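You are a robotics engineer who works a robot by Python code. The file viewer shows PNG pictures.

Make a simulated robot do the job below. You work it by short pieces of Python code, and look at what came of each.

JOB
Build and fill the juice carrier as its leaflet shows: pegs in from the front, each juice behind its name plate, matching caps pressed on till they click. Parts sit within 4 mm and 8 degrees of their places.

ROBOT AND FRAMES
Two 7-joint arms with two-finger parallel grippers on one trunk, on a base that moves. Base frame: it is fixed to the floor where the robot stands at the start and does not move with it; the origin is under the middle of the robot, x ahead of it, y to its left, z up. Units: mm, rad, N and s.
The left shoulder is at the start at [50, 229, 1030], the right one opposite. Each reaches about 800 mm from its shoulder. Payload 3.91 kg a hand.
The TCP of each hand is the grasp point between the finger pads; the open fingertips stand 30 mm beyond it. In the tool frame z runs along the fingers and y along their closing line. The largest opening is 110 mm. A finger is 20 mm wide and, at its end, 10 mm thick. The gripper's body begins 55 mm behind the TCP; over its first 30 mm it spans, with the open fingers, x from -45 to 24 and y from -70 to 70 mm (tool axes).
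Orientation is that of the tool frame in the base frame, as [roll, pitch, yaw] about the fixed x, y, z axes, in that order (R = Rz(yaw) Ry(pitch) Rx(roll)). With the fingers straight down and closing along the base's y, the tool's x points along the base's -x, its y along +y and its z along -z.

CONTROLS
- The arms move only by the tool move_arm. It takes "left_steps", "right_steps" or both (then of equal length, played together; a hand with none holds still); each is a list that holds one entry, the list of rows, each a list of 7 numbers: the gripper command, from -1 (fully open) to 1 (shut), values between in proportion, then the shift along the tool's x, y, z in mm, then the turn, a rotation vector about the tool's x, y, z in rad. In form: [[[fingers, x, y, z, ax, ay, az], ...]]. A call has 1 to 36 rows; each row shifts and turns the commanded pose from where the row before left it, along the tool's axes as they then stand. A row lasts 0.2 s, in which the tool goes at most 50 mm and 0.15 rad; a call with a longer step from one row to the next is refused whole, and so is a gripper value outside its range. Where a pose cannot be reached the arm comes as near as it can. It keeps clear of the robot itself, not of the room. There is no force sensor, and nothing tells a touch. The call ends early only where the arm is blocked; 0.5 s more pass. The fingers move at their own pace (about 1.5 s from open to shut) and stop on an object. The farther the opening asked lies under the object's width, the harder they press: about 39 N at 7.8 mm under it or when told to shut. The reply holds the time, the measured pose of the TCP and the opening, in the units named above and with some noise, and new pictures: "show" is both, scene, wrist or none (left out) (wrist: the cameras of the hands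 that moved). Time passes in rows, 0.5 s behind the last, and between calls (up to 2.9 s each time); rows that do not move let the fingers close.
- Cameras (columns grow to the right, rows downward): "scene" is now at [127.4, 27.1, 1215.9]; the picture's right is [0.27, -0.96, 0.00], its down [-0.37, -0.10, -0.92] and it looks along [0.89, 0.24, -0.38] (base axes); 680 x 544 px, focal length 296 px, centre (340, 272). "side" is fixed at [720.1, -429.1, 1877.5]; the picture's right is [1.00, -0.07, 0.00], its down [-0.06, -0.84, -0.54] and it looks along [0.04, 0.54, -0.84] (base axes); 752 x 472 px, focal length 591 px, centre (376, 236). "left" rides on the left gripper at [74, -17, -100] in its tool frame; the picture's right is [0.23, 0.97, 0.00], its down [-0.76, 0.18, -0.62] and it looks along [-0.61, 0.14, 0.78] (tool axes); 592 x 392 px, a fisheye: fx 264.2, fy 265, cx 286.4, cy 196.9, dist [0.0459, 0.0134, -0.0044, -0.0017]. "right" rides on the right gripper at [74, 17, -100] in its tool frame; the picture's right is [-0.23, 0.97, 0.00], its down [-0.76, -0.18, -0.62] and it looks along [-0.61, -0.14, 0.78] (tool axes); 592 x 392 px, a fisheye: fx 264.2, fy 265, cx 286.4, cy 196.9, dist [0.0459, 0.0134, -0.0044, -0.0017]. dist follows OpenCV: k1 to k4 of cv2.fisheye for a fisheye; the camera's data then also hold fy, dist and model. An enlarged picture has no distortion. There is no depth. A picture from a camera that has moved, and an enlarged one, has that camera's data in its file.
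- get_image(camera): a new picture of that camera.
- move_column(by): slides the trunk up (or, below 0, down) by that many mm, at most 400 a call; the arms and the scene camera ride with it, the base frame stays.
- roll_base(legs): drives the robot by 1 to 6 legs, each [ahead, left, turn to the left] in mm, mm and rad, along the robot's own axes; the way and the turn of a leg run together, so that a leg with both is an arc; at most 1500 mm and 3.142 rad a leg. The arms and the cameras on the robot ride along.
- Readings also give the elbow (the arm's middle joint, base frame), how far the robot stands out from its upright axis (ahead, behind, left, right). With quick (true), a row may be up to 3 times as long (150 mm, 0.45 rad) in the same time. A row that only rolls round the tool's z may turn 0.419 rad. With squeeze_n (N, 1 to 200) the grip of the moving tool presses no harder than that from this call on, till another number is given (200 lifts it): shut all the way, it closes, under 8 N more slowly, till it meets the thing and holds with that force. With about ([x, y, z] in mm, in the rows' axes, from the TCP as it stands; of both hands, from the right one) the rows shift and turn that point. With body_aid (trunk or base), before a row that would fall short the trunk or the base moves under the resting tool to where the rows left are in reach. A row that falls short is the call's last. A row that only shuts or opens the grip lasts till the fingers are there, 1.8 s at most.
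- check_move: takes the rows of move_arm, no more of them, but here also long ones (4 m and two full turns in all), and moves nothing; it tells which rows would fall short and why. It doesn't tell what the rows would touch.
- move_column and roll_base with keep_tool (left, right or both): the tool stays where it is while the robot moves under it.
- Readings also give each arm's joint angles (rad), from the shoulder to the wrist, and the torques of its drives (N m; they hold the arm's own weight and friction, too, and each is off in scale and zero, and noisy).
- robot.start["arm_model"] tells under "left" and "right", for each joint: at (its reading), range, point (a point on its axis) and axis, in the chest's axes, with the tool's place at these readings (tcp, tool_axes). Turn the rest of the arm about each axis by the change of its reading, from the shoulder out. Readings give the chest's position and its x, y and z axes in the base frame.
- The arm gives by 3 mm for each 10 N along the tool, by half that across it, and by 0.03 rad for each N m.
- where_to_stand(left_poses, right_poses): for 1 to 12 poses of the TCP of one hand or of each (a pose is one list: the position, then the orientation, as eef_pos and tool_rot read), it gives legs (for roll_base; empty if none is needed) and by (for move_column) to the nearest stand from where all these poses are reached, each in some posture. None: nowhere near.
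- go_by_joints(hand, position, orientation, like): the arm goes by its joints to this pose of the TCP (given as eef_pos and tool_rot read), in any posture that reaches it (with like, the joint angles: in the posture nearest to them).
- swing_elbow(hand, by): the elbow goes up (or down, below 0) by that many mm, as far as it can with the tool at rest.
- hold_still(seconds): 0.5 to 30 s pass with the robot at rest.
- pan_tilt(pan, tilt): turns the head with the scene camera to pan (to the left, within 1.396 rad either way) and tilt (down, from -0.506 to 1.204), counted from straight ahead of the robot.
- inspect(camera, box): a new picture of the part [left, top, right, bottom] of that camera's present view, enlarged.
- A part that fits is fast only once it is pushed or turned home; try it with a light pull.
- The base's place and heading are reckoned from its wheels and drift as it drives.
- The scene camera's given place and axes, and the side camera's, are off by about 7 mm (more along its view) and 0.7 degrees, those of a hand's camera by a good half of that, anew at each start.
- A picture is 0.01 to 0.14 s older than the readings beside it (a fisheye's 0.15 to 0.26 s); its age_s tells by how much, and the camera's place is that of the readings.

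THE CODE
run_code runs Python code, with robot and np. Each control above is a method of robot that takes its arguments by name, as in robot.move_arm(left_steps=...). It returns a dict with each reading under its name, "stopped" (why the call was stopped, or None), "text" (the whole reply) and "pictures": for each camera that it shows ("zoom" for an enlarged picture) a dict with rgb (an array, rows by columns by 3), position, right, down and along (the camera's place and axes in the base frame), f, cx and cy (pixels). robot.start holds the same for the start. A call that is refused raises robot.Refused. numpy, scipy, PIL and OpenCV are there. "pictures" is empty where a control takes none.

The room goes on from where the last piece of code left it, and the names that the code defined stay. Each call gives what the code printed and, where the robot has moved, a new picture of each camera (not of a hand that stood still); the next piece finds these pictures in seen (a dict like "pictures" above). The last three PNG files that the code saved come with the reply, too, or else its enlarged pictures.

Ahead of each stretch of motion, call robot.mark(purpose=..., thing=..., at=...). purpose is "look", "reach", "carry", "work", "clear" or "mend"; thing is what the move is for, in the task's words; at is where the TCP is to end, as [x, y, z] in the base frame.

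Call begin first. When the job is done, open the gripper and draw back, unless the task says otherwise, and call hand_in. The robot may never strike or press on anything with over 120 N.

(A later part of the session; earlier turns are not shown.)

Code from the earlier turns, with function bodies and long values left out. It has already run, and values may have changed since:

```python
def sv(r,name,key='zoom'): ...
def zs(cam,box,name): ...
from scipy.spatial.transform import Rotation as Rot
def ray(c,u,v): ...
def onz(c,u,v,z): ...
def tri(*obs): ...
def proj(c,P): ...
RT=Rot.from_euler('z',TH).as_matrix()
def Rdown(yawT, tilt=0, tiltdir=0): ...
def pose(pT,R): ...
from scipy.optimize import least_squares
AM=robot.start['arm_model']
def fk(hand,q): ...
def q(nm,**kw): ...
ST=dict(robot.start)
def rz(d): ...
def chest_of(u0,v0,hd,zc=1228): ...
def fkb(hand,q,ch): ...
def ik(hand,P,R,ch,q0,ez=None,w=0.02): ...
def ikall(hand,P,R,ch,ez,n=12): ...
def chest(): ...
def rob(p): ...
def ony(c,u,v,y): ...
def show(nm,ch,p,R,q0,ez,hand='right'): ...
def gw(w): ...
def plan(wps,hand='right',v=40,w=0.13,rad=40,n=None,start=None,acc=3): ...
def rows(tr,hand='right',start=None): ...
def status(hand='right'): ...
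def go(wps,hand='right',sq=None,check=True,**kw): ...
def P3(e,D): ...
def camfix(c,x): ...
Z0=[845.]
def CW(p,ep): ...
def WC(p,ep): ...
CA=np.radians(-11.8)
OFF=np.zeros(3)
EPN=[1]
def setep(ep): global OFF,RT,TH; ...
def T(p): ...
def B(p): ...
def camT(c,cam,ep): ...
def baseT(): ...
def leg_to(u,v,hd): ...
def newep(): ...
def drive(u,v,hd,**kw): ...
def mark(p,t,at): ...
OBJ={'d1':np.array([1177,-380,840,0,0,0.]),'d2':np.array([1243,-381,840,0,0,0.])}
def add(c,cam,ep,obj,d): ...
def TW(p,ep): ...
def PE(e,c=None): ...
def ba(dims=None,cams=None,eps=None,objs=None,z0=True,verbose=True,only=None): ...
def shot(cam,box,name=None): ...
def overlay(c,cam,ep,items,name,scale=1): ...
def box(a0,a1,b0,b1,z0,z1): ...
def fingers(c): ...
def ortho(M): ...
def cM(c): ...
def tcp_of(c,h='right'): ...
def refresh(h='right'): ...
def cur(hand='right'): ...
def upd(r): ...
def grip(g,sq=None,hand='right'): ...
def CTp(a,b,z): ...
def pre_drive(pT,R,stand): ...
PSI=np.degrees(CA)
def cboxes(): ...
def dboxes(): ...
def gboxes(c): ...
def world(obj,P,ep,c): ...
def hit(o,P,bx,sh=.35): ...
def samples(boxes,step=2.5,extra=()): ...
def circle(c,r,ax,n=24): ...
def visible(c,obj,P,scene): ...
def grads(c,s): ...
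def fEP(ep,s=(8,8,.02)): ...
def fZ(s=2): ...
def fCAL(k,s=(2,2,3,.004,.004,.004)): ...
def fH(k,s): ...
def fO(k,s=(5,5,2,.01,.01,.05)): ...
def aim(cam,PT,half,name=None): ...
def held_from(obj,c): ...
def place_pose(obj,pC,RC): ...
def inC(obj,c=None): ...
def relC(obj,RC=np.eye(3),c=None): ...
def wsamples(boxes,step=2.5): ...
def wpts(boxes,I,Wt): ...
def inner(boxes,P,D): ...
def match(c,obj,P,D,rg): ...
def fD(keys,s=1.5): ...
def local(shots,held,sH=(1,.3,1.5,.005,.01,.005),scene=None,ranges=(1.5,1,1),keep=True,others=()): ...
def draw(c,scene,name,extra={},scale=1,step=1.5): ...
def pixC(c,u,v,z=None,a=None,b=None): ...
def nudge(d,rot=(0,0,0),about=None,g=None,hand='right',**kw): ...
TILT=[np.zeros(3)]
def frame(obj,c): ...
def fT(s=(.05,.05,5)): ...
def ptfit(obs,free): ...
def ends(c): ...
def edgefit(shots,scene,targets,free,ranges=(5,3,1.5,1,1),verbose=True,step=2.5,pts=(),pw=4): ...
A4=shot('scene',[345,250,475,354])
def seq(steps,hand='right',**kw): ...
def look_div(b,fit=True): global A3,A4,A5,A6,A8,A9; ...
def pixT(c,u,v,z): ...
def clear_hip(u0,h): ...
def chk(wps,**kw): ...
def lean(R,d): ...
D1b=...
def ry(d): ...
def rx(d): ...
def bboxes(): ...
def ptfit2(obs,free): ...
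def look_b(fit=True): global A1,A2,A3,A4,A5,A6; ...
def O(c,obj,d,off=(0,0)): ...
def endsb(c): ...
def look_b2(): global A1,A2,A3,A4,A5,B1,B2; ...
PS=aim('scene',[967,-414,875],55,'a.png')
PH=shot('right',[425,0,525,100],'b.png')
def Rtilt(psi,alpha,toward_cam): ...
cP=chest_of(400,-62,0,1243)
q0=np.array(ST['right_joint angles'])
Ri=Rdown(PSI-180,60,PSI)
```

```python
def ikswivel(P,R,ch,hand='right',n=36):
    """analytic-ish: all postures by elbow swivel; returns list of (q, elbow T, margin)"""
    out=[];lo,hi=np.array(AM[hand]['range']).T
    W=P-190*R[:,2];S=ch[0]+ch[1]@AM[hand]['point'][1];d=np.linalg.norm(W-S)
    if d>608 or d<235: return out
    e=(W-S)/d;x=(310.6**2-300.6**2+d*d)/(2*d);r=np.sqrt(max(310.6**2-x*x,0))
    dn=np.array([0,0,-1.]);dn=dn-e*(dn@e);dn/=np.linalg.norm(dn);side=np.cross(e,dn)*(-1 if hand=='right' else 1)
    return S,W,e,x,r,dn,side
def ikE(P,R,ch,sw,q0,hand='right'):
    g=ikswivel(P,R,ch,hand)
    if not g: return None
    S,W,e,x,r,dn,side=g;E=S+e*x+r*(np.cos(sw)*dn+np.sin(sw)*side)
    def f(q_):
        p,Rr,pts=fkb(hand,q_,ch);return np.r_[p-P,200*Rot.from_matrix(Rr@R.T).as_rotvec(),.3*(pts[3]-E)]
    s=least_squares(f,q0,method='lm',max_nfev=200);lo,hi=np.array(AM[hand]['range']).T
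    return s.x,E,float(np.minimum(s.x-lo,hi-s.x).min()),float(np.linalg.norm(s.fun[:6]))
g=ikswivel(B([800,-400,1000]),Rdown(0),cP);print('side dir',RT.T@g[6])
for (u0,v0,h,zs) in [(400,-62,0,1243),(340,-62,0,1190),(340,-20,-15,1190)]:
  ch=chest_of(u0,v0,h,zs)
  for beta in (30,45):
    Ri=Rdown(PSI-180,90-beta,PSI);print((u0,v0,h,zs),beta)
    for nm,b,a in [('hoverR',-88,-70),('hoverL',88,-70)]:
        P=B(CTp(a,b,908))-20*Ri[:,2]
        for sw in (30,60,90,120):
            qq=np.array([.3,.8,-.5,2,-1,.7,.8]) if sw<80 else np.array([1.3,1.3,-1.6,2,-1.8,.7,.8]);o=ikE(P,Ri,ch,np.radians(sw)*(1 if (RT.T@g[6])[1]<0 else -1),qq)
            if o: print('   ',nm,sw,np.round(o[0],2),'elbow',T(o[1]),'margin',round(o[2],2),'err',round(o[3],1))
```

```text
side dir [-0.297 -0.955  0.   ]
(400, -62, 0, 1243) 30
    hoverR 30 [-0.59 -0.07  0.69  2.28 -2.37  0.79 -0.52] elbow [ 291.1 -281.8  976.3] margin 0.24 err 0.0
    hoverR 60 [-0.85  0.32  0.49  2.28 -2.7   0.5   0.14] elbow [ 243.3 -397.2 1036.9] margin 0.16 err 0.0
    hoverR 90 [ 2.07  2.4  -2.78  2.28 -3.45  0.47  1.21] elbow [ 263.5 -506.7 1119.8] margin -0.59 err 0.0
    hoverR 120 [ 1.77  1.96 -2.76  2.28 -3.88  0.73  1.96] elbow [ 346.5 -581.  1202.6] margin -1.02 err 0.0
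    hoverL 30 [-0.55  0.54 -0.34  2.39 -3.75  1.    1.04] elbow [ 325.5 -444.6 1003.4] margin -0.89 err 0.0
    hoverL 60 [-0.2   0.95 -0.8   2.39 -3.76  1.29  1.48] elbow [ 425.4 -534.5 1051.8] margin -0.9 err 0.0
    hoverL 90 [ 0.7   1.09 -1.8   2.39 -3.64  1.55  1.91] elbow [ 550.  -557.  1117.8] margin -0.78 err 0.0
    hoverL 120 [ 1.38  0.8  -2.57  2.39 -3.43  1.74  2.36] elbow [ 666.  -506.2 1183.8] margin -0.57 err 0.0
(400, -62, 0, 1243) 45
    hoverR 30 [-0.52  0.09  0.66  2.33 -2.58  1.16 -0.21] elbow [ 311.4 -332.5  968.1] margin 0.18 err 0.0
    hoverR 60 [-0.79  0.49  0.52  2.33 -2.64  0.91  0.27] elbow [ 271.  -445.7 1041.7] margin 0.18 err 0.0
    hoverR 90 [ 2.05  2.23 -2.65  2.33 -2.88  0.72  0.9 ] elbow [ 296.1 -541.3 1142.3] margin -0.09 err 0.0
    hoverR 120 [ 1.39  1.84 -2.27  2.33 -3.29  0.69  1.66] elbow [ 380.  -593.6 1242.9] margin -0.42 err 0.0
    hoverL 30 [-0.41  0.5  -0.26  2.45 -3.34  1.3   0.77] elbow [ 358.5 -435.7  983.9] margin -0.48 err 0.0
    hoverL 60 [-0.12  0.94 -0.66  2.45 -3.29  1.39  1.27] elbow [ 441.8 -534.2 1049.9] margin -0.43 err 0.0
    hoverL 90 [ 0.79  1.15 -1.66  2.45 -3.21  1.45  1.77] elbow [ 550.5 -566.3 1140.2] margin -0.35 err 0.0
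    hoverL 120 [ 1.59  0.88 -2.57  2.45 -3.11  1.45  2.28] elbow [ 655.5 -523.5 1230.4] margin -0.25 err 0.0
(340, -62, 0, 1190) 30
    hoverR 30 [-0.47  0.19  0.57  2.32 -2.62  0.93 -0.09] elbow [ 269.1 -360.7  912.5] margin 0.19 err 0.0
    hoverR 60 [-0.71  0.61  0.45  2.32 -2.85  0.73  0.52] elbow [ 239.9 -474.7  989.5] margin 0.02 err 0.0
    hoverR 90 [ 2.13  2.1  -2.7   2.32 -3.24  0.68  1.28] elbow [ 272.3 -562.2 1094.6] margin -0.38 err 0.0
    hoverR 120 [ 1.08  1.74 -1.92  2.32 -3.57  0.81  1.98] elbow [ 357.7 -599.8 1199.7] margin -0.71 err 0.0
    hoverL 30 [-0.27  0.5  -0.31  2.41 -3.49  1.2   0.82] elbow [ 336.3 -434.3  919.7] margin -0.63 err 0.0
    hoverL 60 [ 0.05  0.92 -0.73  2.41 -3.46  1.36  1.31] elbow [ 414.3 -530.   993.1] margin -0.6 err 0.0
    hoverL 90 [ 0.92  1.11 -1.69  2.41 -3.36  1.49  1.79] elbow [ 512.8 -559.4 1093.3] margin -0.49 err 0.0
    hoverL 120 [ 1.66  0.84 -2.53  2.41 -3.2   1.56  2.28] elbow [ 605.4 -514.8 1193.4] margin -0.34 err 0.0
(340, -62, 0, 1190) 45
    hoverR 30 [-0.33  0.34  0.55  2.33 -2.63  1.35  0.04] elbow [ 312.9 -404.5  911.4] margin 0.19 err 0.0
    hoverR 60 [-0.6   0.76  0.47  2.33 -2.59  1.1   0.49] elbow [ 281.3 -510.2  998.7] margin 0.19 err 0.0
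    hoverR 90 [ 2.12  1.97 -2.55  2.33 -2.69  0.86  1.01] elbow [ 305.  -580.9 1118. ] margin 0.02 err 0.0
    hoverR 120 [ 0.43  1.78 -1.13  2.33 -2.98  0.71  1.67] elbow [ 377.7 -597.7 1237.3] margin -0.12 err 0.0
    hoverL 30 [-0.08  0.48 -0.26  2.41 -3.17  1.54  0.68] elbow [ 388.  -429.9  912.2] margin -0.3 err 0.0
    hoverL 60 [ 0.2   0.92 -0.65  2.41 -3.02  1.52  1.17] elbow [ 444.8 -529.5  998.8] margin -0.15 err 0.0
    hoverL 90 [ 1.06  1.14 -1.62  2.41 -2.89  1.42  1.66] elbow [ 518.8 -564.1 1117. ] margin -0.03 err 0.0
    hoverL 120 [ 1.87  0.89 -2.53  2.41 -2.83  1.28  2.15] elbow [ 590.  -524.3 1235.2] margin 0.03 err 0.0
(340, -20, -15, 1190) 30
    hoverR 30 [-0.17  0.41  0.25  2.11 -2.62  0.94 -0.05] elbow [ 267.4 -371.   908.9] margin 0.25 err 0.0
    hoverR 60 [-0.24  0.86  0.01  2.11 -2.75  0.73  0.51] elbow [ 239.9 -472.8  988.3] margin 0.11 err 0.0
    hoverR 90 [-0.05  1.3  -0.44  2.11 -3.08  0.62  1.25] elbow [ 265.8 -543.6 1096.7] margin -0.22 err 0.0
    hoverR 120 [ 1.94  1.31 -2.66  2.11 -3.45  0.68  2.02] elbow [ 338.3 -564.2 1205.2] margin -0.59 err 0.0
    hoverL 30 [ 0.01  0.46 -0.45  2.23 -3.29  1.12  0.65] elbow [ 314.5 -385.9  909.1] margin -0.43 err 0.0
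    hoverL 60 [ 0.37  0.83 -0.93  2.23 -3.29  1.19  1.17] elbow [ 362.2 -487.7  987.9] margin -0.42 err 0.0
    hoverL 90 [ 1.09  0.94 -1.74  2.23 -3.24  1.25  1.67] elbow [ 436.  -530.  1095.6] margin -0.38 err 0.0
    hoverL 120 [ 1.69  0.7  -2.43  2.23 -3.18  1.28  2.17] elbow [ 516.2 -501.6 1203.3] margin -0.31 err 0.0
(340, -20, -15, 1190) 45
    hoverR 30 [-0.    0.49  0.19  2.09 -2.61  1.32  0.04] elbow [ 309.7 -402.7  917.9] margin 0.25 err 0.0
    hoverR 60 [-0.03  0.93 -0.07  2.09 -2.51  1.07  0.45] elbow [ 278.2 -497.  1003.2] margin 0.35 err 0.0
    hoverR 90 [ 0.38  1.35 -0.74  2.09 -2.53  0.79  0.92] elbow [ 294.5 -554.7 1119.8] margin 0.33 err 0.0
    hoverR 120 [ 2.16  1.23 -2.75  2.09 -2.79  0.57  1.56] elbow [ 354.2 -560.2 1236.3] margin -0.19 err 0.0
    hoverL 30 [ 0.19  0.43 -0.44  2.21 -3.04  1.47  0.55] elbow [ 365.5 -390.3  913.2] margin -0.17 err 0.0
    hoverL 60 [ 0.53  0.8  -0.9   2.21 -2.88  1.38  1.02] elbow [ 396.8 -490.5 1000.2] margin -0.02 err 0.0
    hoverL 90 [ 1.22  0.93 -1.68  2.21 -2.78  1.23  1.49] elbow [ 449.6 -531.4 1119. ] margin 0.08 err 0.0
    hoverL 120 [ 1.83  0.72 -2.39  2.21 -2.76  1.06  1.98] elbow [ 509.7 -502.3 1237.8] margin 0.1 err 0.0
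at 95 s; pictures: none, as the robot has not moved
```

```python
# closed-form IK by elbow swivel for the right arm (spherical shoulder and wrist)
m=AM['right'];AX=np.array(m['axis']);AX/=np.linalg.norm(AX,axis=1)[:,None];PT=np.array(m['point']);Q0=np.array(m['at']);LO,HI=np.array(m['range']).T
RT0=np.array(m['tool_axes']).T
def rv(a,t): return Rot.from_rotvec(a*t).as_matrix()
def sub1(a,p,q_):
    p=p-a*(a@p);q_=q_-a*(a@q_);return np.arctan2(a@np.cross(p,q_),p@q_)
def dec3(R,a1,a2,a3):
    """R = Rot(a1)Rot(a2)Rot(a3)"""
    q_=R@a3;d=a1@a2;al=(d*(a2@a3)-a1@q_)/(d*d-1);be=(d*(a1@q_)-a2@a3)/(d*d-1);cr=np.cross(a1,a2);g2=(1-al*al-be*be-2*al*be*d)/(cr@cr);out=[]
    for s_ in (1,-1):
        z=al*a1+be*a2+s_*np.sqrt(max(g2,0))*cr;t2=sub1(a2,a3,z);t1=sub1(a1,z,q_);R3=(rv(a1,t1)@rv(a2,t2)).T@R;p=np.cross(a3,a2);out.append(np.array([t1,t2,sub1(a3,p,R3@p)]))
    return out
def wrapq(q_,lo,hi): mid=(lo+hi)/2;return (q_-mid+np.pi)%(2*np.pi)-np.pi+mid
E4=np.linspace(.25,2.7,200);D4=np.array([np.linalg.norm(rv(AX[3],e-Q0[3])@(PT[5]-PT[3])+PT[3]-PT[1]) for e in E4])
def ikc(P,R,ch,sw):
    Pc=ch[1].T@(P-ch[0]);Rc=ch[1].T@R;W=Pc-190*Rc[:,2];S=PT[1];d=np.linalg.norm(W-S)
    if d>D4[0] or d<D4[-1]: return []
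    q4=np.interp(-d,-D4,E4);W0=rv(AX[3],q4-Q0[3])@(PT[5]-PT[3])+PT[3]-S;E0=PT[3]-S
    e=(W-S)/d;dn=np.array([0,0,-1.]);dn-=e*(dn@e);dn/=np.linalg.norm(dn);n=np.cos(sw)*dn+np.sin(sw)*np.cross(dn,e)
    e0=W0/np.linalg.norm(W0);n0=E0-e0*(E0@e0);n0/=np.linalg.norm(n0);Rs=np.c_[e,n,np.cross(e,n)]@np.c_[e0,n0,np.cross(e0,n0)].T
    Rw=(Rs@rv(AX[3],q4-Q0[3])).T@Rc@RT0.T;E=ch[0]+ch[1]@(S+Rs@E0);out=[]
    for a in dec3(Rs,*AX[:3]):
        for b in dec3(Rw,*AX[4:]):
            q_=wrapq(np.r_[a+Q0[:3],q4,b+Q0[4:]],LO,HI);out.append((q_,E,float(np.minimum(q_-LO,HI-q_).min())))
    return out
def ikn(P,R,ch,sw):
    """the present branch: shoulder roll under 90 deg, wrist pitch positive"""
    o=[x for x in ikc(P,R,ch,np.radians(sw)) if x[0][1]<np.pi/2+1e-6 and x[0][5]>=0];return o[0] if o else None
print(ikn(*cur(),chest(),100),ST['right_joint angles'])
def Rins(al,roll):
    a=RT@np.array([np.cos(CA),np.sin(CA),0]);return rv(a,np.radians(roll))@Rdown(PSI-180,90-al,PSI)
res=[]
import itertools
for u0,v0,h,zs in itertools.product((320,370,420),(-60,0,60),(-20,-10,0),(1130,1190,1243)):
    ch=chest_of(u0,v0,h,zs)
    for al in (35,45):
        Rp=Rtilt(45,al,-1);pk=[ikn(B([967,-436,887])-20*Rp[:,2],Rp,ch,sw) for sw in (90,110)]
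        if pk[0] is None or pk[0][0][3]<.7: continue
        tot=[]
        for b in (-88,88):
            best=(-9,)
            for roll in (0,20,35):
                Ri=Rins(al,roll)
                for sw in (60,80,100):
                    o=[ikn(B(CTp(a,b,908))-20*Ri[:,2],Ri,ch,sw) for a in (-75,-24)]
                    if None in o: continue
                    mg=min(min(x[2],x[0][5]-.25,abs(x[0][1]-np.pi/2)+.1) for x in o)
                    if mg>best[0]: best=(round(mg,2),roll,sw)
            tot.append(best)
        res.append((min(tot[0][0],tot[1][0]),u0,v0,h,zs,al,tot))
res.sort(key=lambda x:-x[0])
for x in res[:25]: print(x)
print([x for x in res if x[4]==1243][:5]);print(RT.T@Rins(45,20)[:,2])
```

```text
(array([ 1.858,  1.427, -2.13 ,  2.159, -1.689,  1.322, -0.625]), array([ 789.833, -265.912, 1251.014]), 0.3544960080067914) [1.714, 1.44, -1.97, 2.159, -1.698, 1.347, -0.63]
(0.31, 420, 60, 0, 1243, 45, [(0.46, 35, 60), (0.31, 35, 60)])
(0.27, 370, 0, 0, 1243, 45, [(0.49, 35, 60), (0.27, 35, 60)])
(np.float64(0.26), 420, 60, 0, 1243, 35, [(0.44, 35, 60), (np.float64(0.26), 35, 60)])
(0.25, 420, 0, -10, 1243, 45, [(0.57, 35, 60), (0.25, 35, 60)])
(0.23, 420, 0, -10, 1243, 35, [(np.float64(0.42), 35, 60), (0.23, 35, 100)])
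(0.22, 420, 0, -20, 1190, 45, [(0.58, 35, 60), (0.22, 35, 60)])
(0.21, 370, 0, 0, 1243, 35, [(np.float64(0.42), 35, 60), (0.21, 35, 100)])
(0.21, 420, 60, -10, 1190, 35, [(0.54, 35, 60), (0.21, 35, 60)])
(0.2, 370, -60, 0, 1243, 35, [(0.34, 20, 60), (0.2, 35, 100)])
(0.19, 320, -60, 0, 1190, 45, [(0.44, 35, 60), (0.19, 35, 60)])
(0.19, 420, 0, 0, 1243, 35, [(0.39, 35, 60), (0.19, 35, 60)])
(0.19, 420, 60, 0, 1190, 45, [(0.4, 35, 60), (0.19, 35, 60)])
(0.18, 370, 60, 0, 1130, 45, [(0.43, 35, 60), (0.18, 35, 60)])
(0.18, 420, -60, -10, 1243, 35, [(np.float64(0.33), 35, 60), (0.18, 35, 100)])
(0.18, 420, 0, 0, 1243, 45, [(0.41, 35, 60), (0.18, 35, 80)])
(0.16, 370, -60, -10, 1190, 45, [(0.41, 35, 60), (0.16, 35, 60)])
(0.16, 420, -60, -20, 1243, 35, [(np.float64(0.34), 20, 60), (0.16, 35, 100)])
(0.16, 420, 60, 0, 1190, 35, [(0.38, 35, 60), (0.16, 35, 60)])
(0.15, 370, 0, 0, 1190, 45, [(0.45, 35, 60), (0.15, 35, 60)])
(0.14, 370, -60, -10, 1243, 35, [(np.float64(0.34), 20, 60), (0.14, 35, 100)])
(0.14, 420, 60, -10, 1130, 45, [(0.55, 35, 60), (0.14, 35, 80)])
(0.13, 370, 0, -10, 1130, 45, [(0.51, 35, 60), (0.13, 35, 100)])
(0.13, 420, -60, -20, 1190, 45, [(0.4, 35, 60), (0.13, 35, 60)])
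(0.13, 420, 0, -20, 1190, 35, [(np.float64(0.44), 35, 60), (0.13, 35, 60)])
(0.12, 370, 0, 0, 1190, 35, [(0.41, 35, 60), (0.12, 35, 60)])
[(0.31, 420, 60, 0, 1243, 45, [(0.46, 35, 60), (0.31, 35, 60)]), (0.27, 370, 0, 0, 1243, 45, [(0.49, 35, 60), (0.27, 35, 60)]), (np.float64(0.26), 420, 60, 0, 1243, 35, [(0.44, 35, 60), (np.float64(0.26), 35, 60)]), (0.25, 420, 0, -10, 1243, 45, [(0.57, 35, 60), (0.25, 35, 60)]), (0.23, 420, 0, -10, 1243, 35, [(np.float64(0.42), 35, 60), (0.23, 35, 100)])]
[ 0.742  0.092 -0.664]
at 95 s; pictures: none, as the robot has not moved
```

```python
cT=lambda c:camT(c,c['cam'],c['ep'])
for n,o in dict(pegL=[(cT(PS),200,287),(cT(PH),256,213)],pegR=[(cT(PS),434,179),(cT(PH),226,432)],blockFL=[(cT(PS),177,447),(cT(PH),138,182)],blockFR=[(cT(PS),549,268),(cT(PH),125,498)],blockBL=[(cT(PS),83,346),(cT(PH),278,112)]).items(): print(n,*tri(*o))
d=np.linalg.norm(cT(PS)['position']-[967,-392,885]);z=(np.array([967,-392,885])-cT(PS)['position'])@cT(PS)['along'];print('head dia',112*z/PS['f']*z/d,112*z/PS['f'])
print('hole dia',np.linalg.norm(pixC(A4,348,428,a=-14.4)-pixC(A4,418,402,a=-14.4)))
def gpts(w):
    bs=[(-10,10,w/2,w/2+10,10,30),(-10,10,-w/2-10,-w/2,10,30),(-11,11,w/2,w/2+16,-55,10),(-11,11,-w/2-16,-w/2,-55,10),(-26,26,-68,68,-115,-55),(-45,-24,-30,30,-125,-70),(58,96,0,38,-132,-94),(-42,42,-42,42,-232,-115)]
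    P=[]
    for b in bs:
        g=np.stack(np.meshgrid(*[np.linspace(b[2*i],b[2*i+1],max(2,int((b[2*i+1]-b[2*i])/6)+1)) for i in range(3)]),-1).reshape(-1,3)
        P.append(g[((g==b[0::2])|(g==b[1::2])).any(1)])
    return P
def bdist(P,bx):
    lo=np.array(bx[0::2]);hi=np.array(bx[1::2]);return np.linalg.norm(np.maximum(np.maximum(lo-P,P-hi),0),axis=1).min()
def clearC(P,R,w,extra=()):
    out=[]
    for g in gpts(w):
        Q=WC(g@R.T+P,EPN[0]);out.append(round(min(bdist(Q,b) for b in cboxes()+[(-4,4,-100,100,0,180),(-120,400,-400,400,-40,-8),(-70,-62,-75,75,0,20)]+list(extra))))
    return out
HB=np.array([11.8,0,31.8])
for roll in (20,35,45,55):
    Ri=Rins(45,roll);print(roll,[clearC(B(CTp(-14.4,b,908))-Ri@HB,Ri,30) for b in (-88,88)])
res=[]
for u0,v0,h in itertools.product((370,400,430),(-60,-20,20,60),(-10,0)):
    ch=chest_of(u0,v0,h,1243);Rp=Rtilt(50,45,-1);pk=ikn(B([967,-436,878])-Rp@HB,Rp,ch,95)
    if pk is None: continue
    tot=[]
    for b in (-88,88):
        for roll in (35,45,55):
            Ri=Rins(45,roll);row=[]
            for sw in (60,75,90,105):
                o=[ikn(B(CTp(a,b,908))-Ri@HB,Ri,ch,sw) for a in (-65,-14)];row.append(-9 if None in o else round(min(min(x[2],x[0][5]-.2) for x in o),2))
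            tot.append(row)
    print(u0,v0,h,'pick',np.round(pk[0],2),np.array(tot).tolist())
```

```text
pegL [ 967.995 -386.202  885.983] [0.6, 0.6]
pegR [ 967.036 -431.185  885.421] [0.5, 0.5]
blockFL [ 953.632 -372.017  870.106] [0.5, 0.5]
blockFR [ 954.522 -446.379  866.458] [0.2, 0.2]
blockBL [ 982.608 -373.102  867.797] [0.7, 0.7]
head dia 17.72914851155011 17.732704671670227
hole dia 9.574701039719196
20 [[3, 4, 17, 16, 62, 87, 67, 96], [4, 3, 17, 16, 55, 79, 47, 93]]
35 [[3, 3, 18, 16, 62, 85, 85, 99], [2, 3, 11, 16, 39, 70, 40, 93]]
45 [[3, 3, 18, 16, 62, 83, 99, 105], [0, 3, 7, 16, 27, 64, 40, 91]]
55 [[3, 3, 17, 16, 50, 80, 110, 96], [0, 3, 5, 16, 13, 58, 40, 74]]
370 -60 -10 pick [ 1.2   0.61 -1.55  0.67 -0.77  0.92  1.72] [[0.51, 0.34, 0.13, -0.09], [0.55, 0.34, 0.14, -0.0], [0.57, 0.39, 0.23, 0.16], [0.04, -0.15, -0.22, -0.11], [0.25, -0.07, -0.23, 0.16], [0.18, 0.03, 0.01, -0.14]]
370 -60 0 pick [ 1.06  0.96 -1.39  0.97 -0.85  0.83  1.81] [[0.43, 0.28, 0.1, -0.11], [0.45, 0.3, 0.14, -0.05], [0.48, 0.34, 0.19, 0.02], [0.06, -0.18, -0.27, -0.03], [0.24, -0.0, -0.18, 0.23], [0.2, 0.01, -0.02, -0.11]]
370 -20 -10 pick [ 1.21  0.51 -1.53  0.34 -0.7   1.09  1.55] [[0.6, 0.39, 0.19, 0.0], [0.62, 0.43, 0.25, 0.13], [0.66, 0.49, 0.36, 0.29], [0.3, 0.1, -0.19, -0.16], [0.33, 0.17, -0.19, 0.09], [0.24, 0.03, -0.27, -0.03]]
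370 -20 0 pick [ 1.07  0.93 -1.37  0.79 -0.79  0.94  1.69] [[0.46, 0.3, 0.11, -0.11], [0.49, 0.33, 0.16, -0.04], [0.52, 0.37, 0.21, 0.04], [0.23, 0.16, -0.19, -0.1], [0.3, 0.17, -0.05, 0.07], [0.28, 0.06, -0.15, -0.02]]
370 20 0 pick [ 1.09  0.85 -1.37  0.52 -0.73  1.1   1.54] [[0.5, 0.32, 0.14, -0.09], [0.53, 0.36, 0.19, -0.02], [0.56, 0.41, 0.25, 0.08], [0.3, 0.3, 0.15, -0.24], [0.37, 0.19, -0.01, -0.09], [0.38, 0.16, -0.05, -0.08]]
400 -60 -10 pick [ 1.17  0.76 -1.53  0.92 -0.84  0.83  1.81] [[0.46, 0.36, 0.14, -0.07], [0.55, 0.37, 0.17, 0.02], [0.58, 0.43, 0.27, 0.18], [0.02, -0.2, -0.27, -0.04], [0.25, -0.07, -0.17, 0.21], [0.18, 0.02, 0.01, -0.1]]
400 -60 0 pick [ 0.97  1.06 -1.32  1.14 -0.91  0.78  1.87] [[0.38, 0.22, 0.04, -0.16], [0.4, 0.24, 0.08, -0.11], [0.43, 0.28, 0.13, -0.04], [0.08, -0.19, -0.21, 0.04], [0.18, 0.09, -0.15, 0.18], [0.21, 0.02, -0.07, -0.07]]
400 -20 -10 pick [ 1.17  0.73 -1.5   0.73 -0.77  0.95  1.68] [[0.57, 0.42, 0.21, 0.02], [0.6, 0.46, 0.28, 0.15], [0.63, 0.52, 0.39, 0.27], [0.24, 0.1, -0.22, -0.1], [0.31, 0.17, -0.16, 0.09], [0.26, 0.04, -0.14, -0.03]]
400 -20 0 pick [ 0.97  1.05 -1.29  1.   -0.84  0.88  1.75] [[0.41, 0.24, 0.06, -0.16], [0.44, 0.27, 0.1, -0.1], [0.47, 0.31, 0.15, -0.02], [0.17, 0.17, -0.17, -0.05], [0.24, 0.17, 0.02, 0.04], [0.31, 0.09, -0.14, -0.07]]
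400 20 -10 pick [ 1.18  0.63 -1.49  0.42 -0.71  1.12  1.52] [[0.62, 0.48, 0.3, 0.09], [0.66, 0.52, 0.38, 0.2], [0.69, 0.57, 0.46, 0.33], [0.31, 0.3, 0.11, -0.23], [0.38, 0.18, -0.01, -0.06], [0.35, 0.13, -0.08, -0.08]]
400 20 0 pick [ 0.99  1.01 -1.29  0.8  -0.78  1.01  1.62] [[0.44, 0.27, 0.08, -0.14], [0.47, 0.3, 0.13, -0.07], [0.51, 0.35, 0.19, 0.01], [0.24, 0.24, 0.14, -0.22], [0.32, 0.21, -0.0, -0.13], [0.41, 0.2, -0.01, -0.07]]
400 60 0 pick [ 1.05  0.91 -1.31  0.48 -0.73  1.17  1.47] [[0.48, 0.3, 0.11, -0.11], [0.51, 0.34, 0.17, -0.03], [0.55, 0.4, 0.24, 0.07], [0.33, 0.28, 0.11, -0.06], [0.41, 0.28, 0.06, -0.14], [0.44, 0.31, 0.12, 0.04]]
430 -60 -10 pick [ 1.13  0.87 -1.5   1.1  -0.9   0.78  1.87] [[0.42, 0.32, 0.17, -0.05], [0.48, 0.35, 0.2, 0.02], [0.51, 0.39, 0.26, 0.1], [0.02, -0.23, -0.21, 0.02], [0.2, -0.03, -0.12, 0.2], [0.2, 0.01, -0.03, -0.06]]
430 -60 0 pick [ 0.85  1.15 -1.21  1.29 -0.97  0.74  1.92] [[0.34, 0.17, -0.0, -0.19], [0.37, 0.2, 0.03, -0.14], [0.4, 0.24, 0.08, -0.08], [0.07, -0.14, -0.16, 0.07], [0.14, 0.14, -0.2, 0.14], [0.22, 0.03, -0.12, -0.05]]
430 -20 -10 pick [ 1.12  0.86 -1.47  0.95 -0.83  0.89  1.74] [[0.5, 0.35, 0.18, -0.04], [0.53, 0.39, 0.23, 0.03], [0.56, 0.43, 0.29, 0.13], [0.18, 0.14, -0.23, -0.05], [0.25, 0.17, -0.05, 0.08], [0.29, 0.07, -0.14, -0.04]]
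430 -20 0 pick [ 0.84  1.15 -1.17  1.16 -0.89  0.84  1.79] [[0.37, 0.19, 0.01, -0.19], [0.4, 0.23, 0.05, -0.14], [0.43, 0.27, 0.1, -0.07], [0.12, 0.12, -0.1, -0.01], [0.2, 0.18, 0.02, -0.03], [0.29, 0.13, -0.1, -0.12]]
430 20 -10 pick [ 1.13  0.82 -1.45  0.75 -0.77  1.01  1.61] [[0.55, 0.39, 0.21, -0.02], [0.58, 0.43, 0.27, 0.07], [0.62, 0.48, 0.34, 0.18], [0.25, 0.25, 0.15, -0.2], [0.33, 0.2, -0.01, -0.09], [0.39, 0.17, -0.05, -0.08]]
430 20 0 pick [ 0.87  1.12 -1.17  0.99 -0.83  0.95  1.67] [[0.4, 0.22, 0.03, -0.17], [0.43, 0.26, 0.08, -0.11], [0.47, 0.3, 0.14, -0.04], [0.2, 0.19, 0.07, -0.24], [0.28, 0.21, 0.02, -0.16], [0.35, 0.24, 0.04, -0.06]]
430 60 -10 pick [ 1.16  0.7  -1.45  0.38 -0.71  1.2   1.45] [[0.6, 0.44, 0.26, 0.03], [0.64, 0.49, 0.33, 0.14], [0.69, 0.56, 0.42, 0.28], [0.33, 0.31, 0.11, -0.03], [0.42, 0.26, 0.04, -0.17], [0.49, 0.28, 0.09, 0.01]]
430 60 0 pick [ 0.92  1.07 -1.19  0.76 -0.77  1.09  1.54] [[0.44, 0.25, 0.06, -0.15], [0.47, 0.29, 0.11, -0.08], [0.51, 0.34, 0.18, 0.01], [0.29, 0.2, 0.05, -0.13], [0.37, 0.23, 0.08, -0.1], [0.39, 0.26, 0.12, -0.03]]
at 95 s; pictures: none, as the robot has not moved
```

```python
BOT={'apple1':[967,-321],'potato1':[1031,-331],'apple2':[1047,-391],'carrot2':[993,-181],'carrot1':[1077,-166],'potato2':[1037,-43]}
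ENV={'table':(682,1320,-810,500,790,822.5),'mat':(920,1290,-470,-12,820,832),'pink':(810,1075,-800,-585,820,877),'blue':(1050,1275,-790,-580,820,877),'plates':(1078,1102,-468,-300,830,895),'block':(953,983,-447,-372,830,868),'wall':(1345,1400,-1000,1000,0,2000),'shelf':(883,1345,-760,900,1412,1600),'washer':(250,660,-900,-385,0,862)}
for i in range(6): ENV[f'leaflet{i}']=(705+i*24,860 if i<5 else 858,-214,200,822,822+(i+1)*44)
INC=[(-4.7,4.7,-100,100,0,180),(-70,-62,-75,75,0,20),(-53,53,-29,-23,0,60),(-53,53,23,29,0,60)]
def clearance(tr,w=30,held=None,skip=(),top=4):
    G=gpts(w);names=['tip+','tip-','fing+','fing-','body','box','camera','wrist']
    if held is not None: G=G+[held];names=names+['held']
    env=dict(ENV);env.update({k:(p[0]-21,p[0]+21,p[1]-21,p[1]+21,830,925) for k,p in BOT.items()});env.update({k+'n':(p[0]-15,p[0]+15,p[1]-15,p[1]+15,925,951) for k,p in BOT.items()})
    cb=cboxes()+INC;res={}
    for i,(P,R,g) in enumerate(tr):
        for nm,gp in zip(names,G):
            W=gp@R.T+P;Q=(W-OFF)@RT;C=WC(W,EPN[0])
            for k,b in env.items():
                if k in skip or k[:-1] in skip: continue
                d=bdist(Q,b)
                if d<res.get((nm,k),(1e9,))[0]: res[(nm,k)]=(d,i)
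            d=min(bdist(C,b) for b in cb)
            if d<res.get((nm,'carrier'),(1e9,))[0]: res[(nm,'carrier')]=(d,i)
    print('  clear',len(tr),[(k,round(v[0]),v[1]) for k,v in sorted(res.items(),key=lambda x:x[1][0])[:top]]);return min(v[0] for v in res.values())
mark('clear','handle board',[803,-414,1085])
P,R=cur()
r=go([(P+[0,0,5],R,gw(18),0,10),(P+[0,0,12],R,gw(28),0,15),(P+[0,0,72],R,gw(34),10,30),(B([815,-440,1095]),Rdown(-165),gw(36))],w=.145)
mark('reach','right peg',[958,-442,900])
r=drive(398,18,-3);status()
sc={'C':cboxes,'BD':bboxes,'D1':D1b,'D2':D1b}
A2b=aim('scene',CTp(0,0,900),140);A1=aim('right',CTp(0,0,900),150)
print(edgefit([A2b],sc,['C','BD'],[fEP(EPN[0],(10,10,.03))],ranges=(10,7,4,2,1)));draw(A2b,sc,'a.png');draw(A1,sc,'b.png')
```

```text
right t 98.0 TCP [ 813.5 -438.9 1088.2] z-axis [-0.001  0.007 -1.   ] x-axis [0.966 0.259 0.001] w 35.7 
  q [1.868, 1.48, -1.761, 2.098, -1.491, 1.644, 0.36] elbow [ 559.1 -598.9 1254.9] chest z 1245.4 
  tq [4.25, -3.29, 5.33, 0.62, -0.01, -0.12, -0.14] stopped None
  rows 13 miss [-1.5  1.1 -6.8] rot [ 0.39  0.05 -0.02]
base (array([397.9,  23.5]), np.float64(-3.3)) ep 11 None
right t 99.7 TCP [ 725.7 -374.9 1089.8] z-axis [ 0.     0.005 -1.   ] x-axis [0.978 0.209 0.001] w 35.7 
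  q [1.868, 1.48, -1.761, 2.098, -1.491, 1.644, 0.356] elbow [ 460.2 -517.5 1256.3] chest z 1244.9 
  tq [4.53, -3.33, 5.3, 0.69, 0.01, -0.09, -0.07] stopped None
   [('scene', 'C', 841, 0.27), ('scene', 'BD', 771, 0.15)]
[-0.496  1.804 -0.   ]
at 100 s; pictures: scene, right, left, side, a.png, b.png
```

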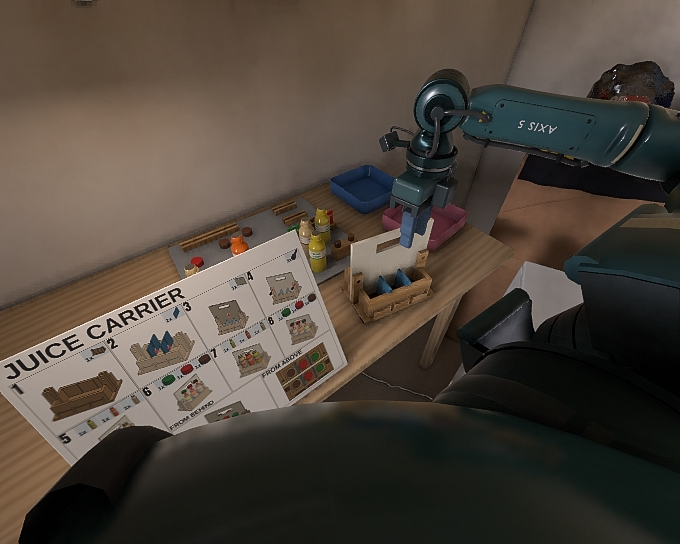

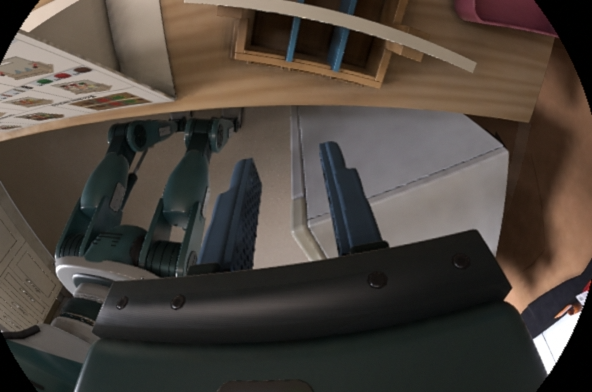

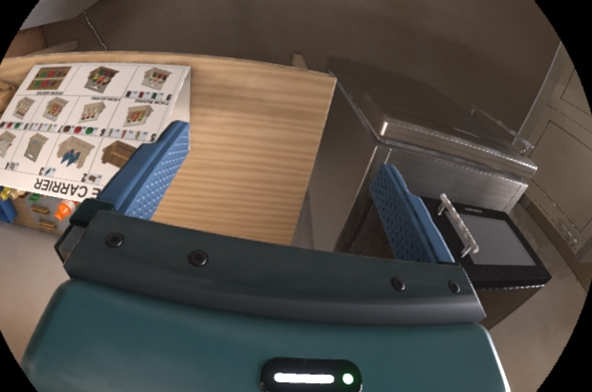

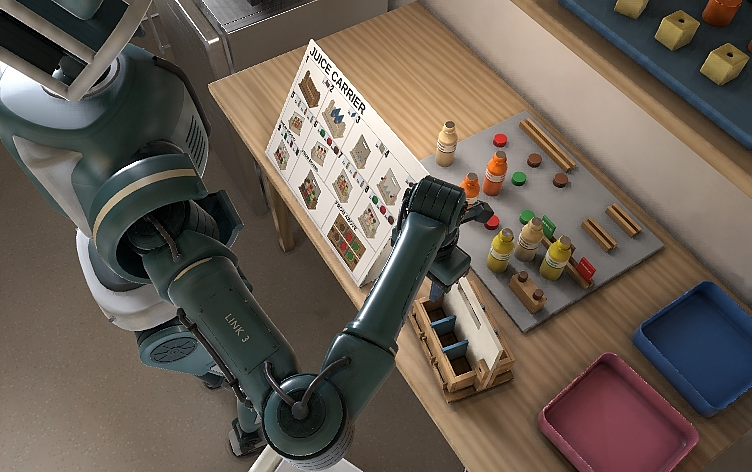

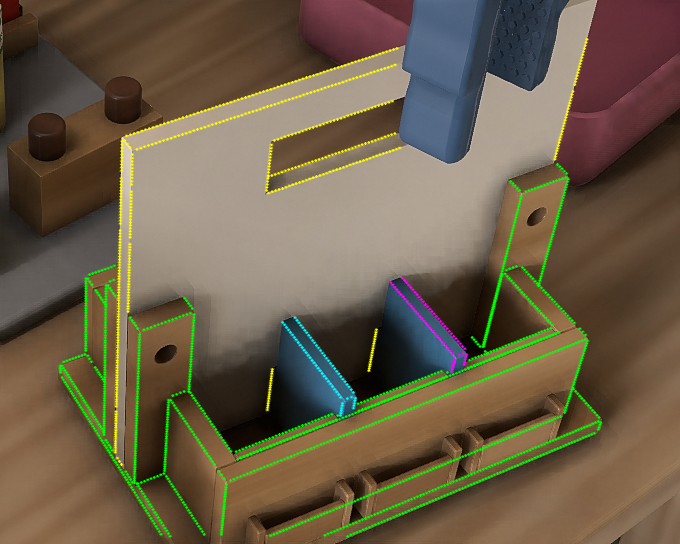

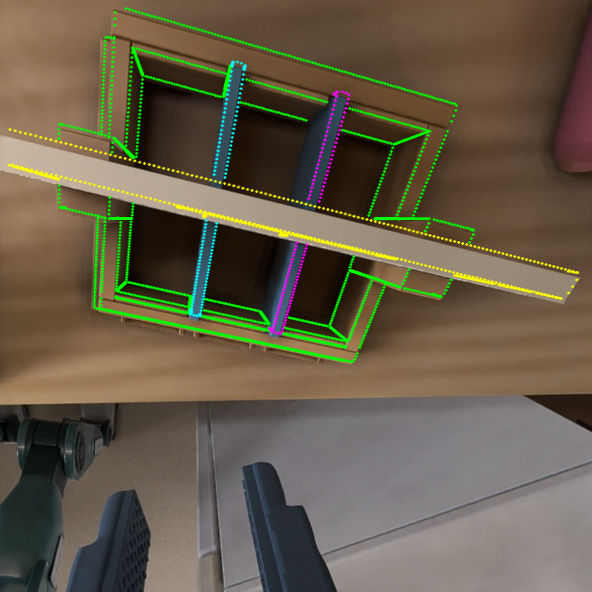

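```python
print(edgefit([A1,A2b],sc,['C','D1','D2'],[fEP(EPN[0],(3,3,.01)),fCAL('scene',(1,1,1,.002,.002,.002))],ranges=(3,2,1)))
print(edgefit([A1,A2b],sc,['BD'],[fO('BD',(.5,.5,.2,.002,.02,.005))],ranges=(3,2,1)));relC('BD',c=A1)
Rp=Rtilt(55,45,-1);pegR=np.array([967.3,-431.2,868.]);pegL=np.array([968,-386.2,868.])
Pg=B(pegR)-Rp@HB
wps=[(B([890,-450,1095]),Rtilt(-250,12,-1),gw(36),50),(Pg+[0,0,125],Rtilt(-295,35,-1),gw(34),40),(Pg+[0,0,42],Rp,gw(34))]
tr=plan(wps,w=.145);clearance(tr,34);print(chk(wps,w=.145));clearance([(Pg,Rp,0)],34)
```

```text
[('right', 'C', 1163, 0.27), ('right', 'D1', 202, 0.23), ('right', 'D2', 222, 0.23), ('scene', 'C', 838, 0.24), ('scene', 'D1', 110, 0.34), ('scene', 'D2', 111, 0.33)]
[-1.688  0.279  0.003  0.001  0.566 -0.159 -0.001  0.     0.   ]
   [('right', 'BD', 805, 0.34), ('scene', 'BD', 778, 0.16)]
[-0.411  0.398  0.322  0.     0.002 -0.001]
BD in carrier [-0.78  0.31  0.32] rot deg [-0.    0.1  -0.04]
  clear 21 [(('tip-', 'apple2'), 37, 20), (('tip+', 'block'), 45, 20), (('tip-', 'block'), 45, 20), (('tip-', 'apple2n'), 45, 19)]
every row is in reach
  clear 1 [(('tip+', 'block'), 3, 0), (('tip-', 'block'), 3, 0), (('fing-', 'block'), 17, 0), (('fing+', 'block'), 18, 0)]
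at 100 s; pictures: scene, side
```

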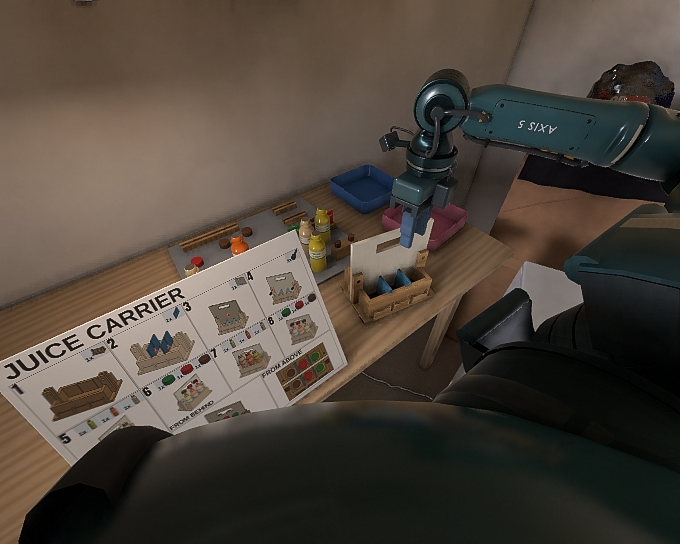

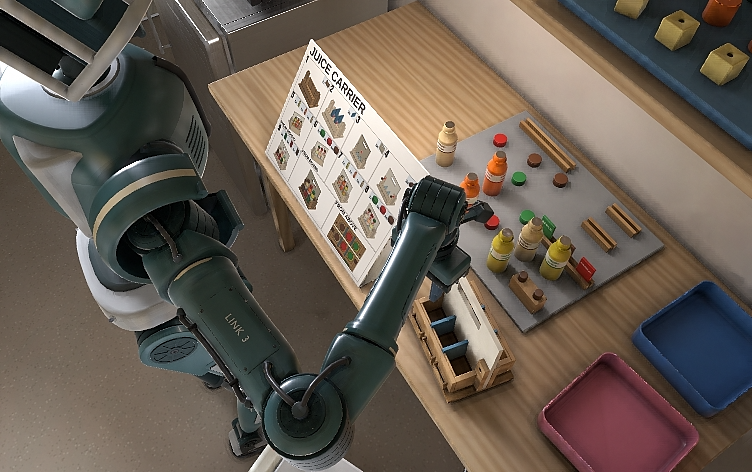

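```python
r=go(wps,w=.145)
def armclear():
    P,R=cur();W=P-190*R[:,2];E=np.array(ST['right_elbow']);c,Rc=chest();S=c+Rc@AM['right']['point'][1]
    for nm,a,b,rad in [('forearm',E,W,48),('upper',S,E,60)]:
        Q=np.linspace(a,b,30);d={k:bdist((Q-OFF)@RT,bx)-rad for k,bx in ENV.items()};d['board']=bdist(WC(Q,EPN[0]),INC[0])-rad
        print(' ',nm,[(k,round(v)) for k,v in sorted(d.items(),key=lambda x:x[1])[:2]],end='')
    print()
armclear()
P1=aim('right',[967,-425,875],60,'a.png');P2=aim('scene',[967,-425,890],60,'b.png')
```

```text
right t 104.3 TCP [ 959.6 -441.3  942.3] z-axis [ 0.407  0.577 -0.708] x-axis [-0.407 -0.58  -0.706] w 33.8 
  q [1.22, 0.913, -1.546, 0.705, -0.672, 1.107, 1.562] elbow [ 612.1 -457.5 1173. ] chest z 1243.0 
  tq [11.08, 3.16, 4.24, 1.27, 0.62, -0.11, -0.04] stopped None
  rows 21 miss [0.4 1.5 1.4] rot [-0.11 -0.02 -0.12]
  forearm [('board', 48), ('pink', 155)]  upper [('board', 178), ('washer', 251)]
at 104 s; pictures: scene, right, side, a.png, b.png
```

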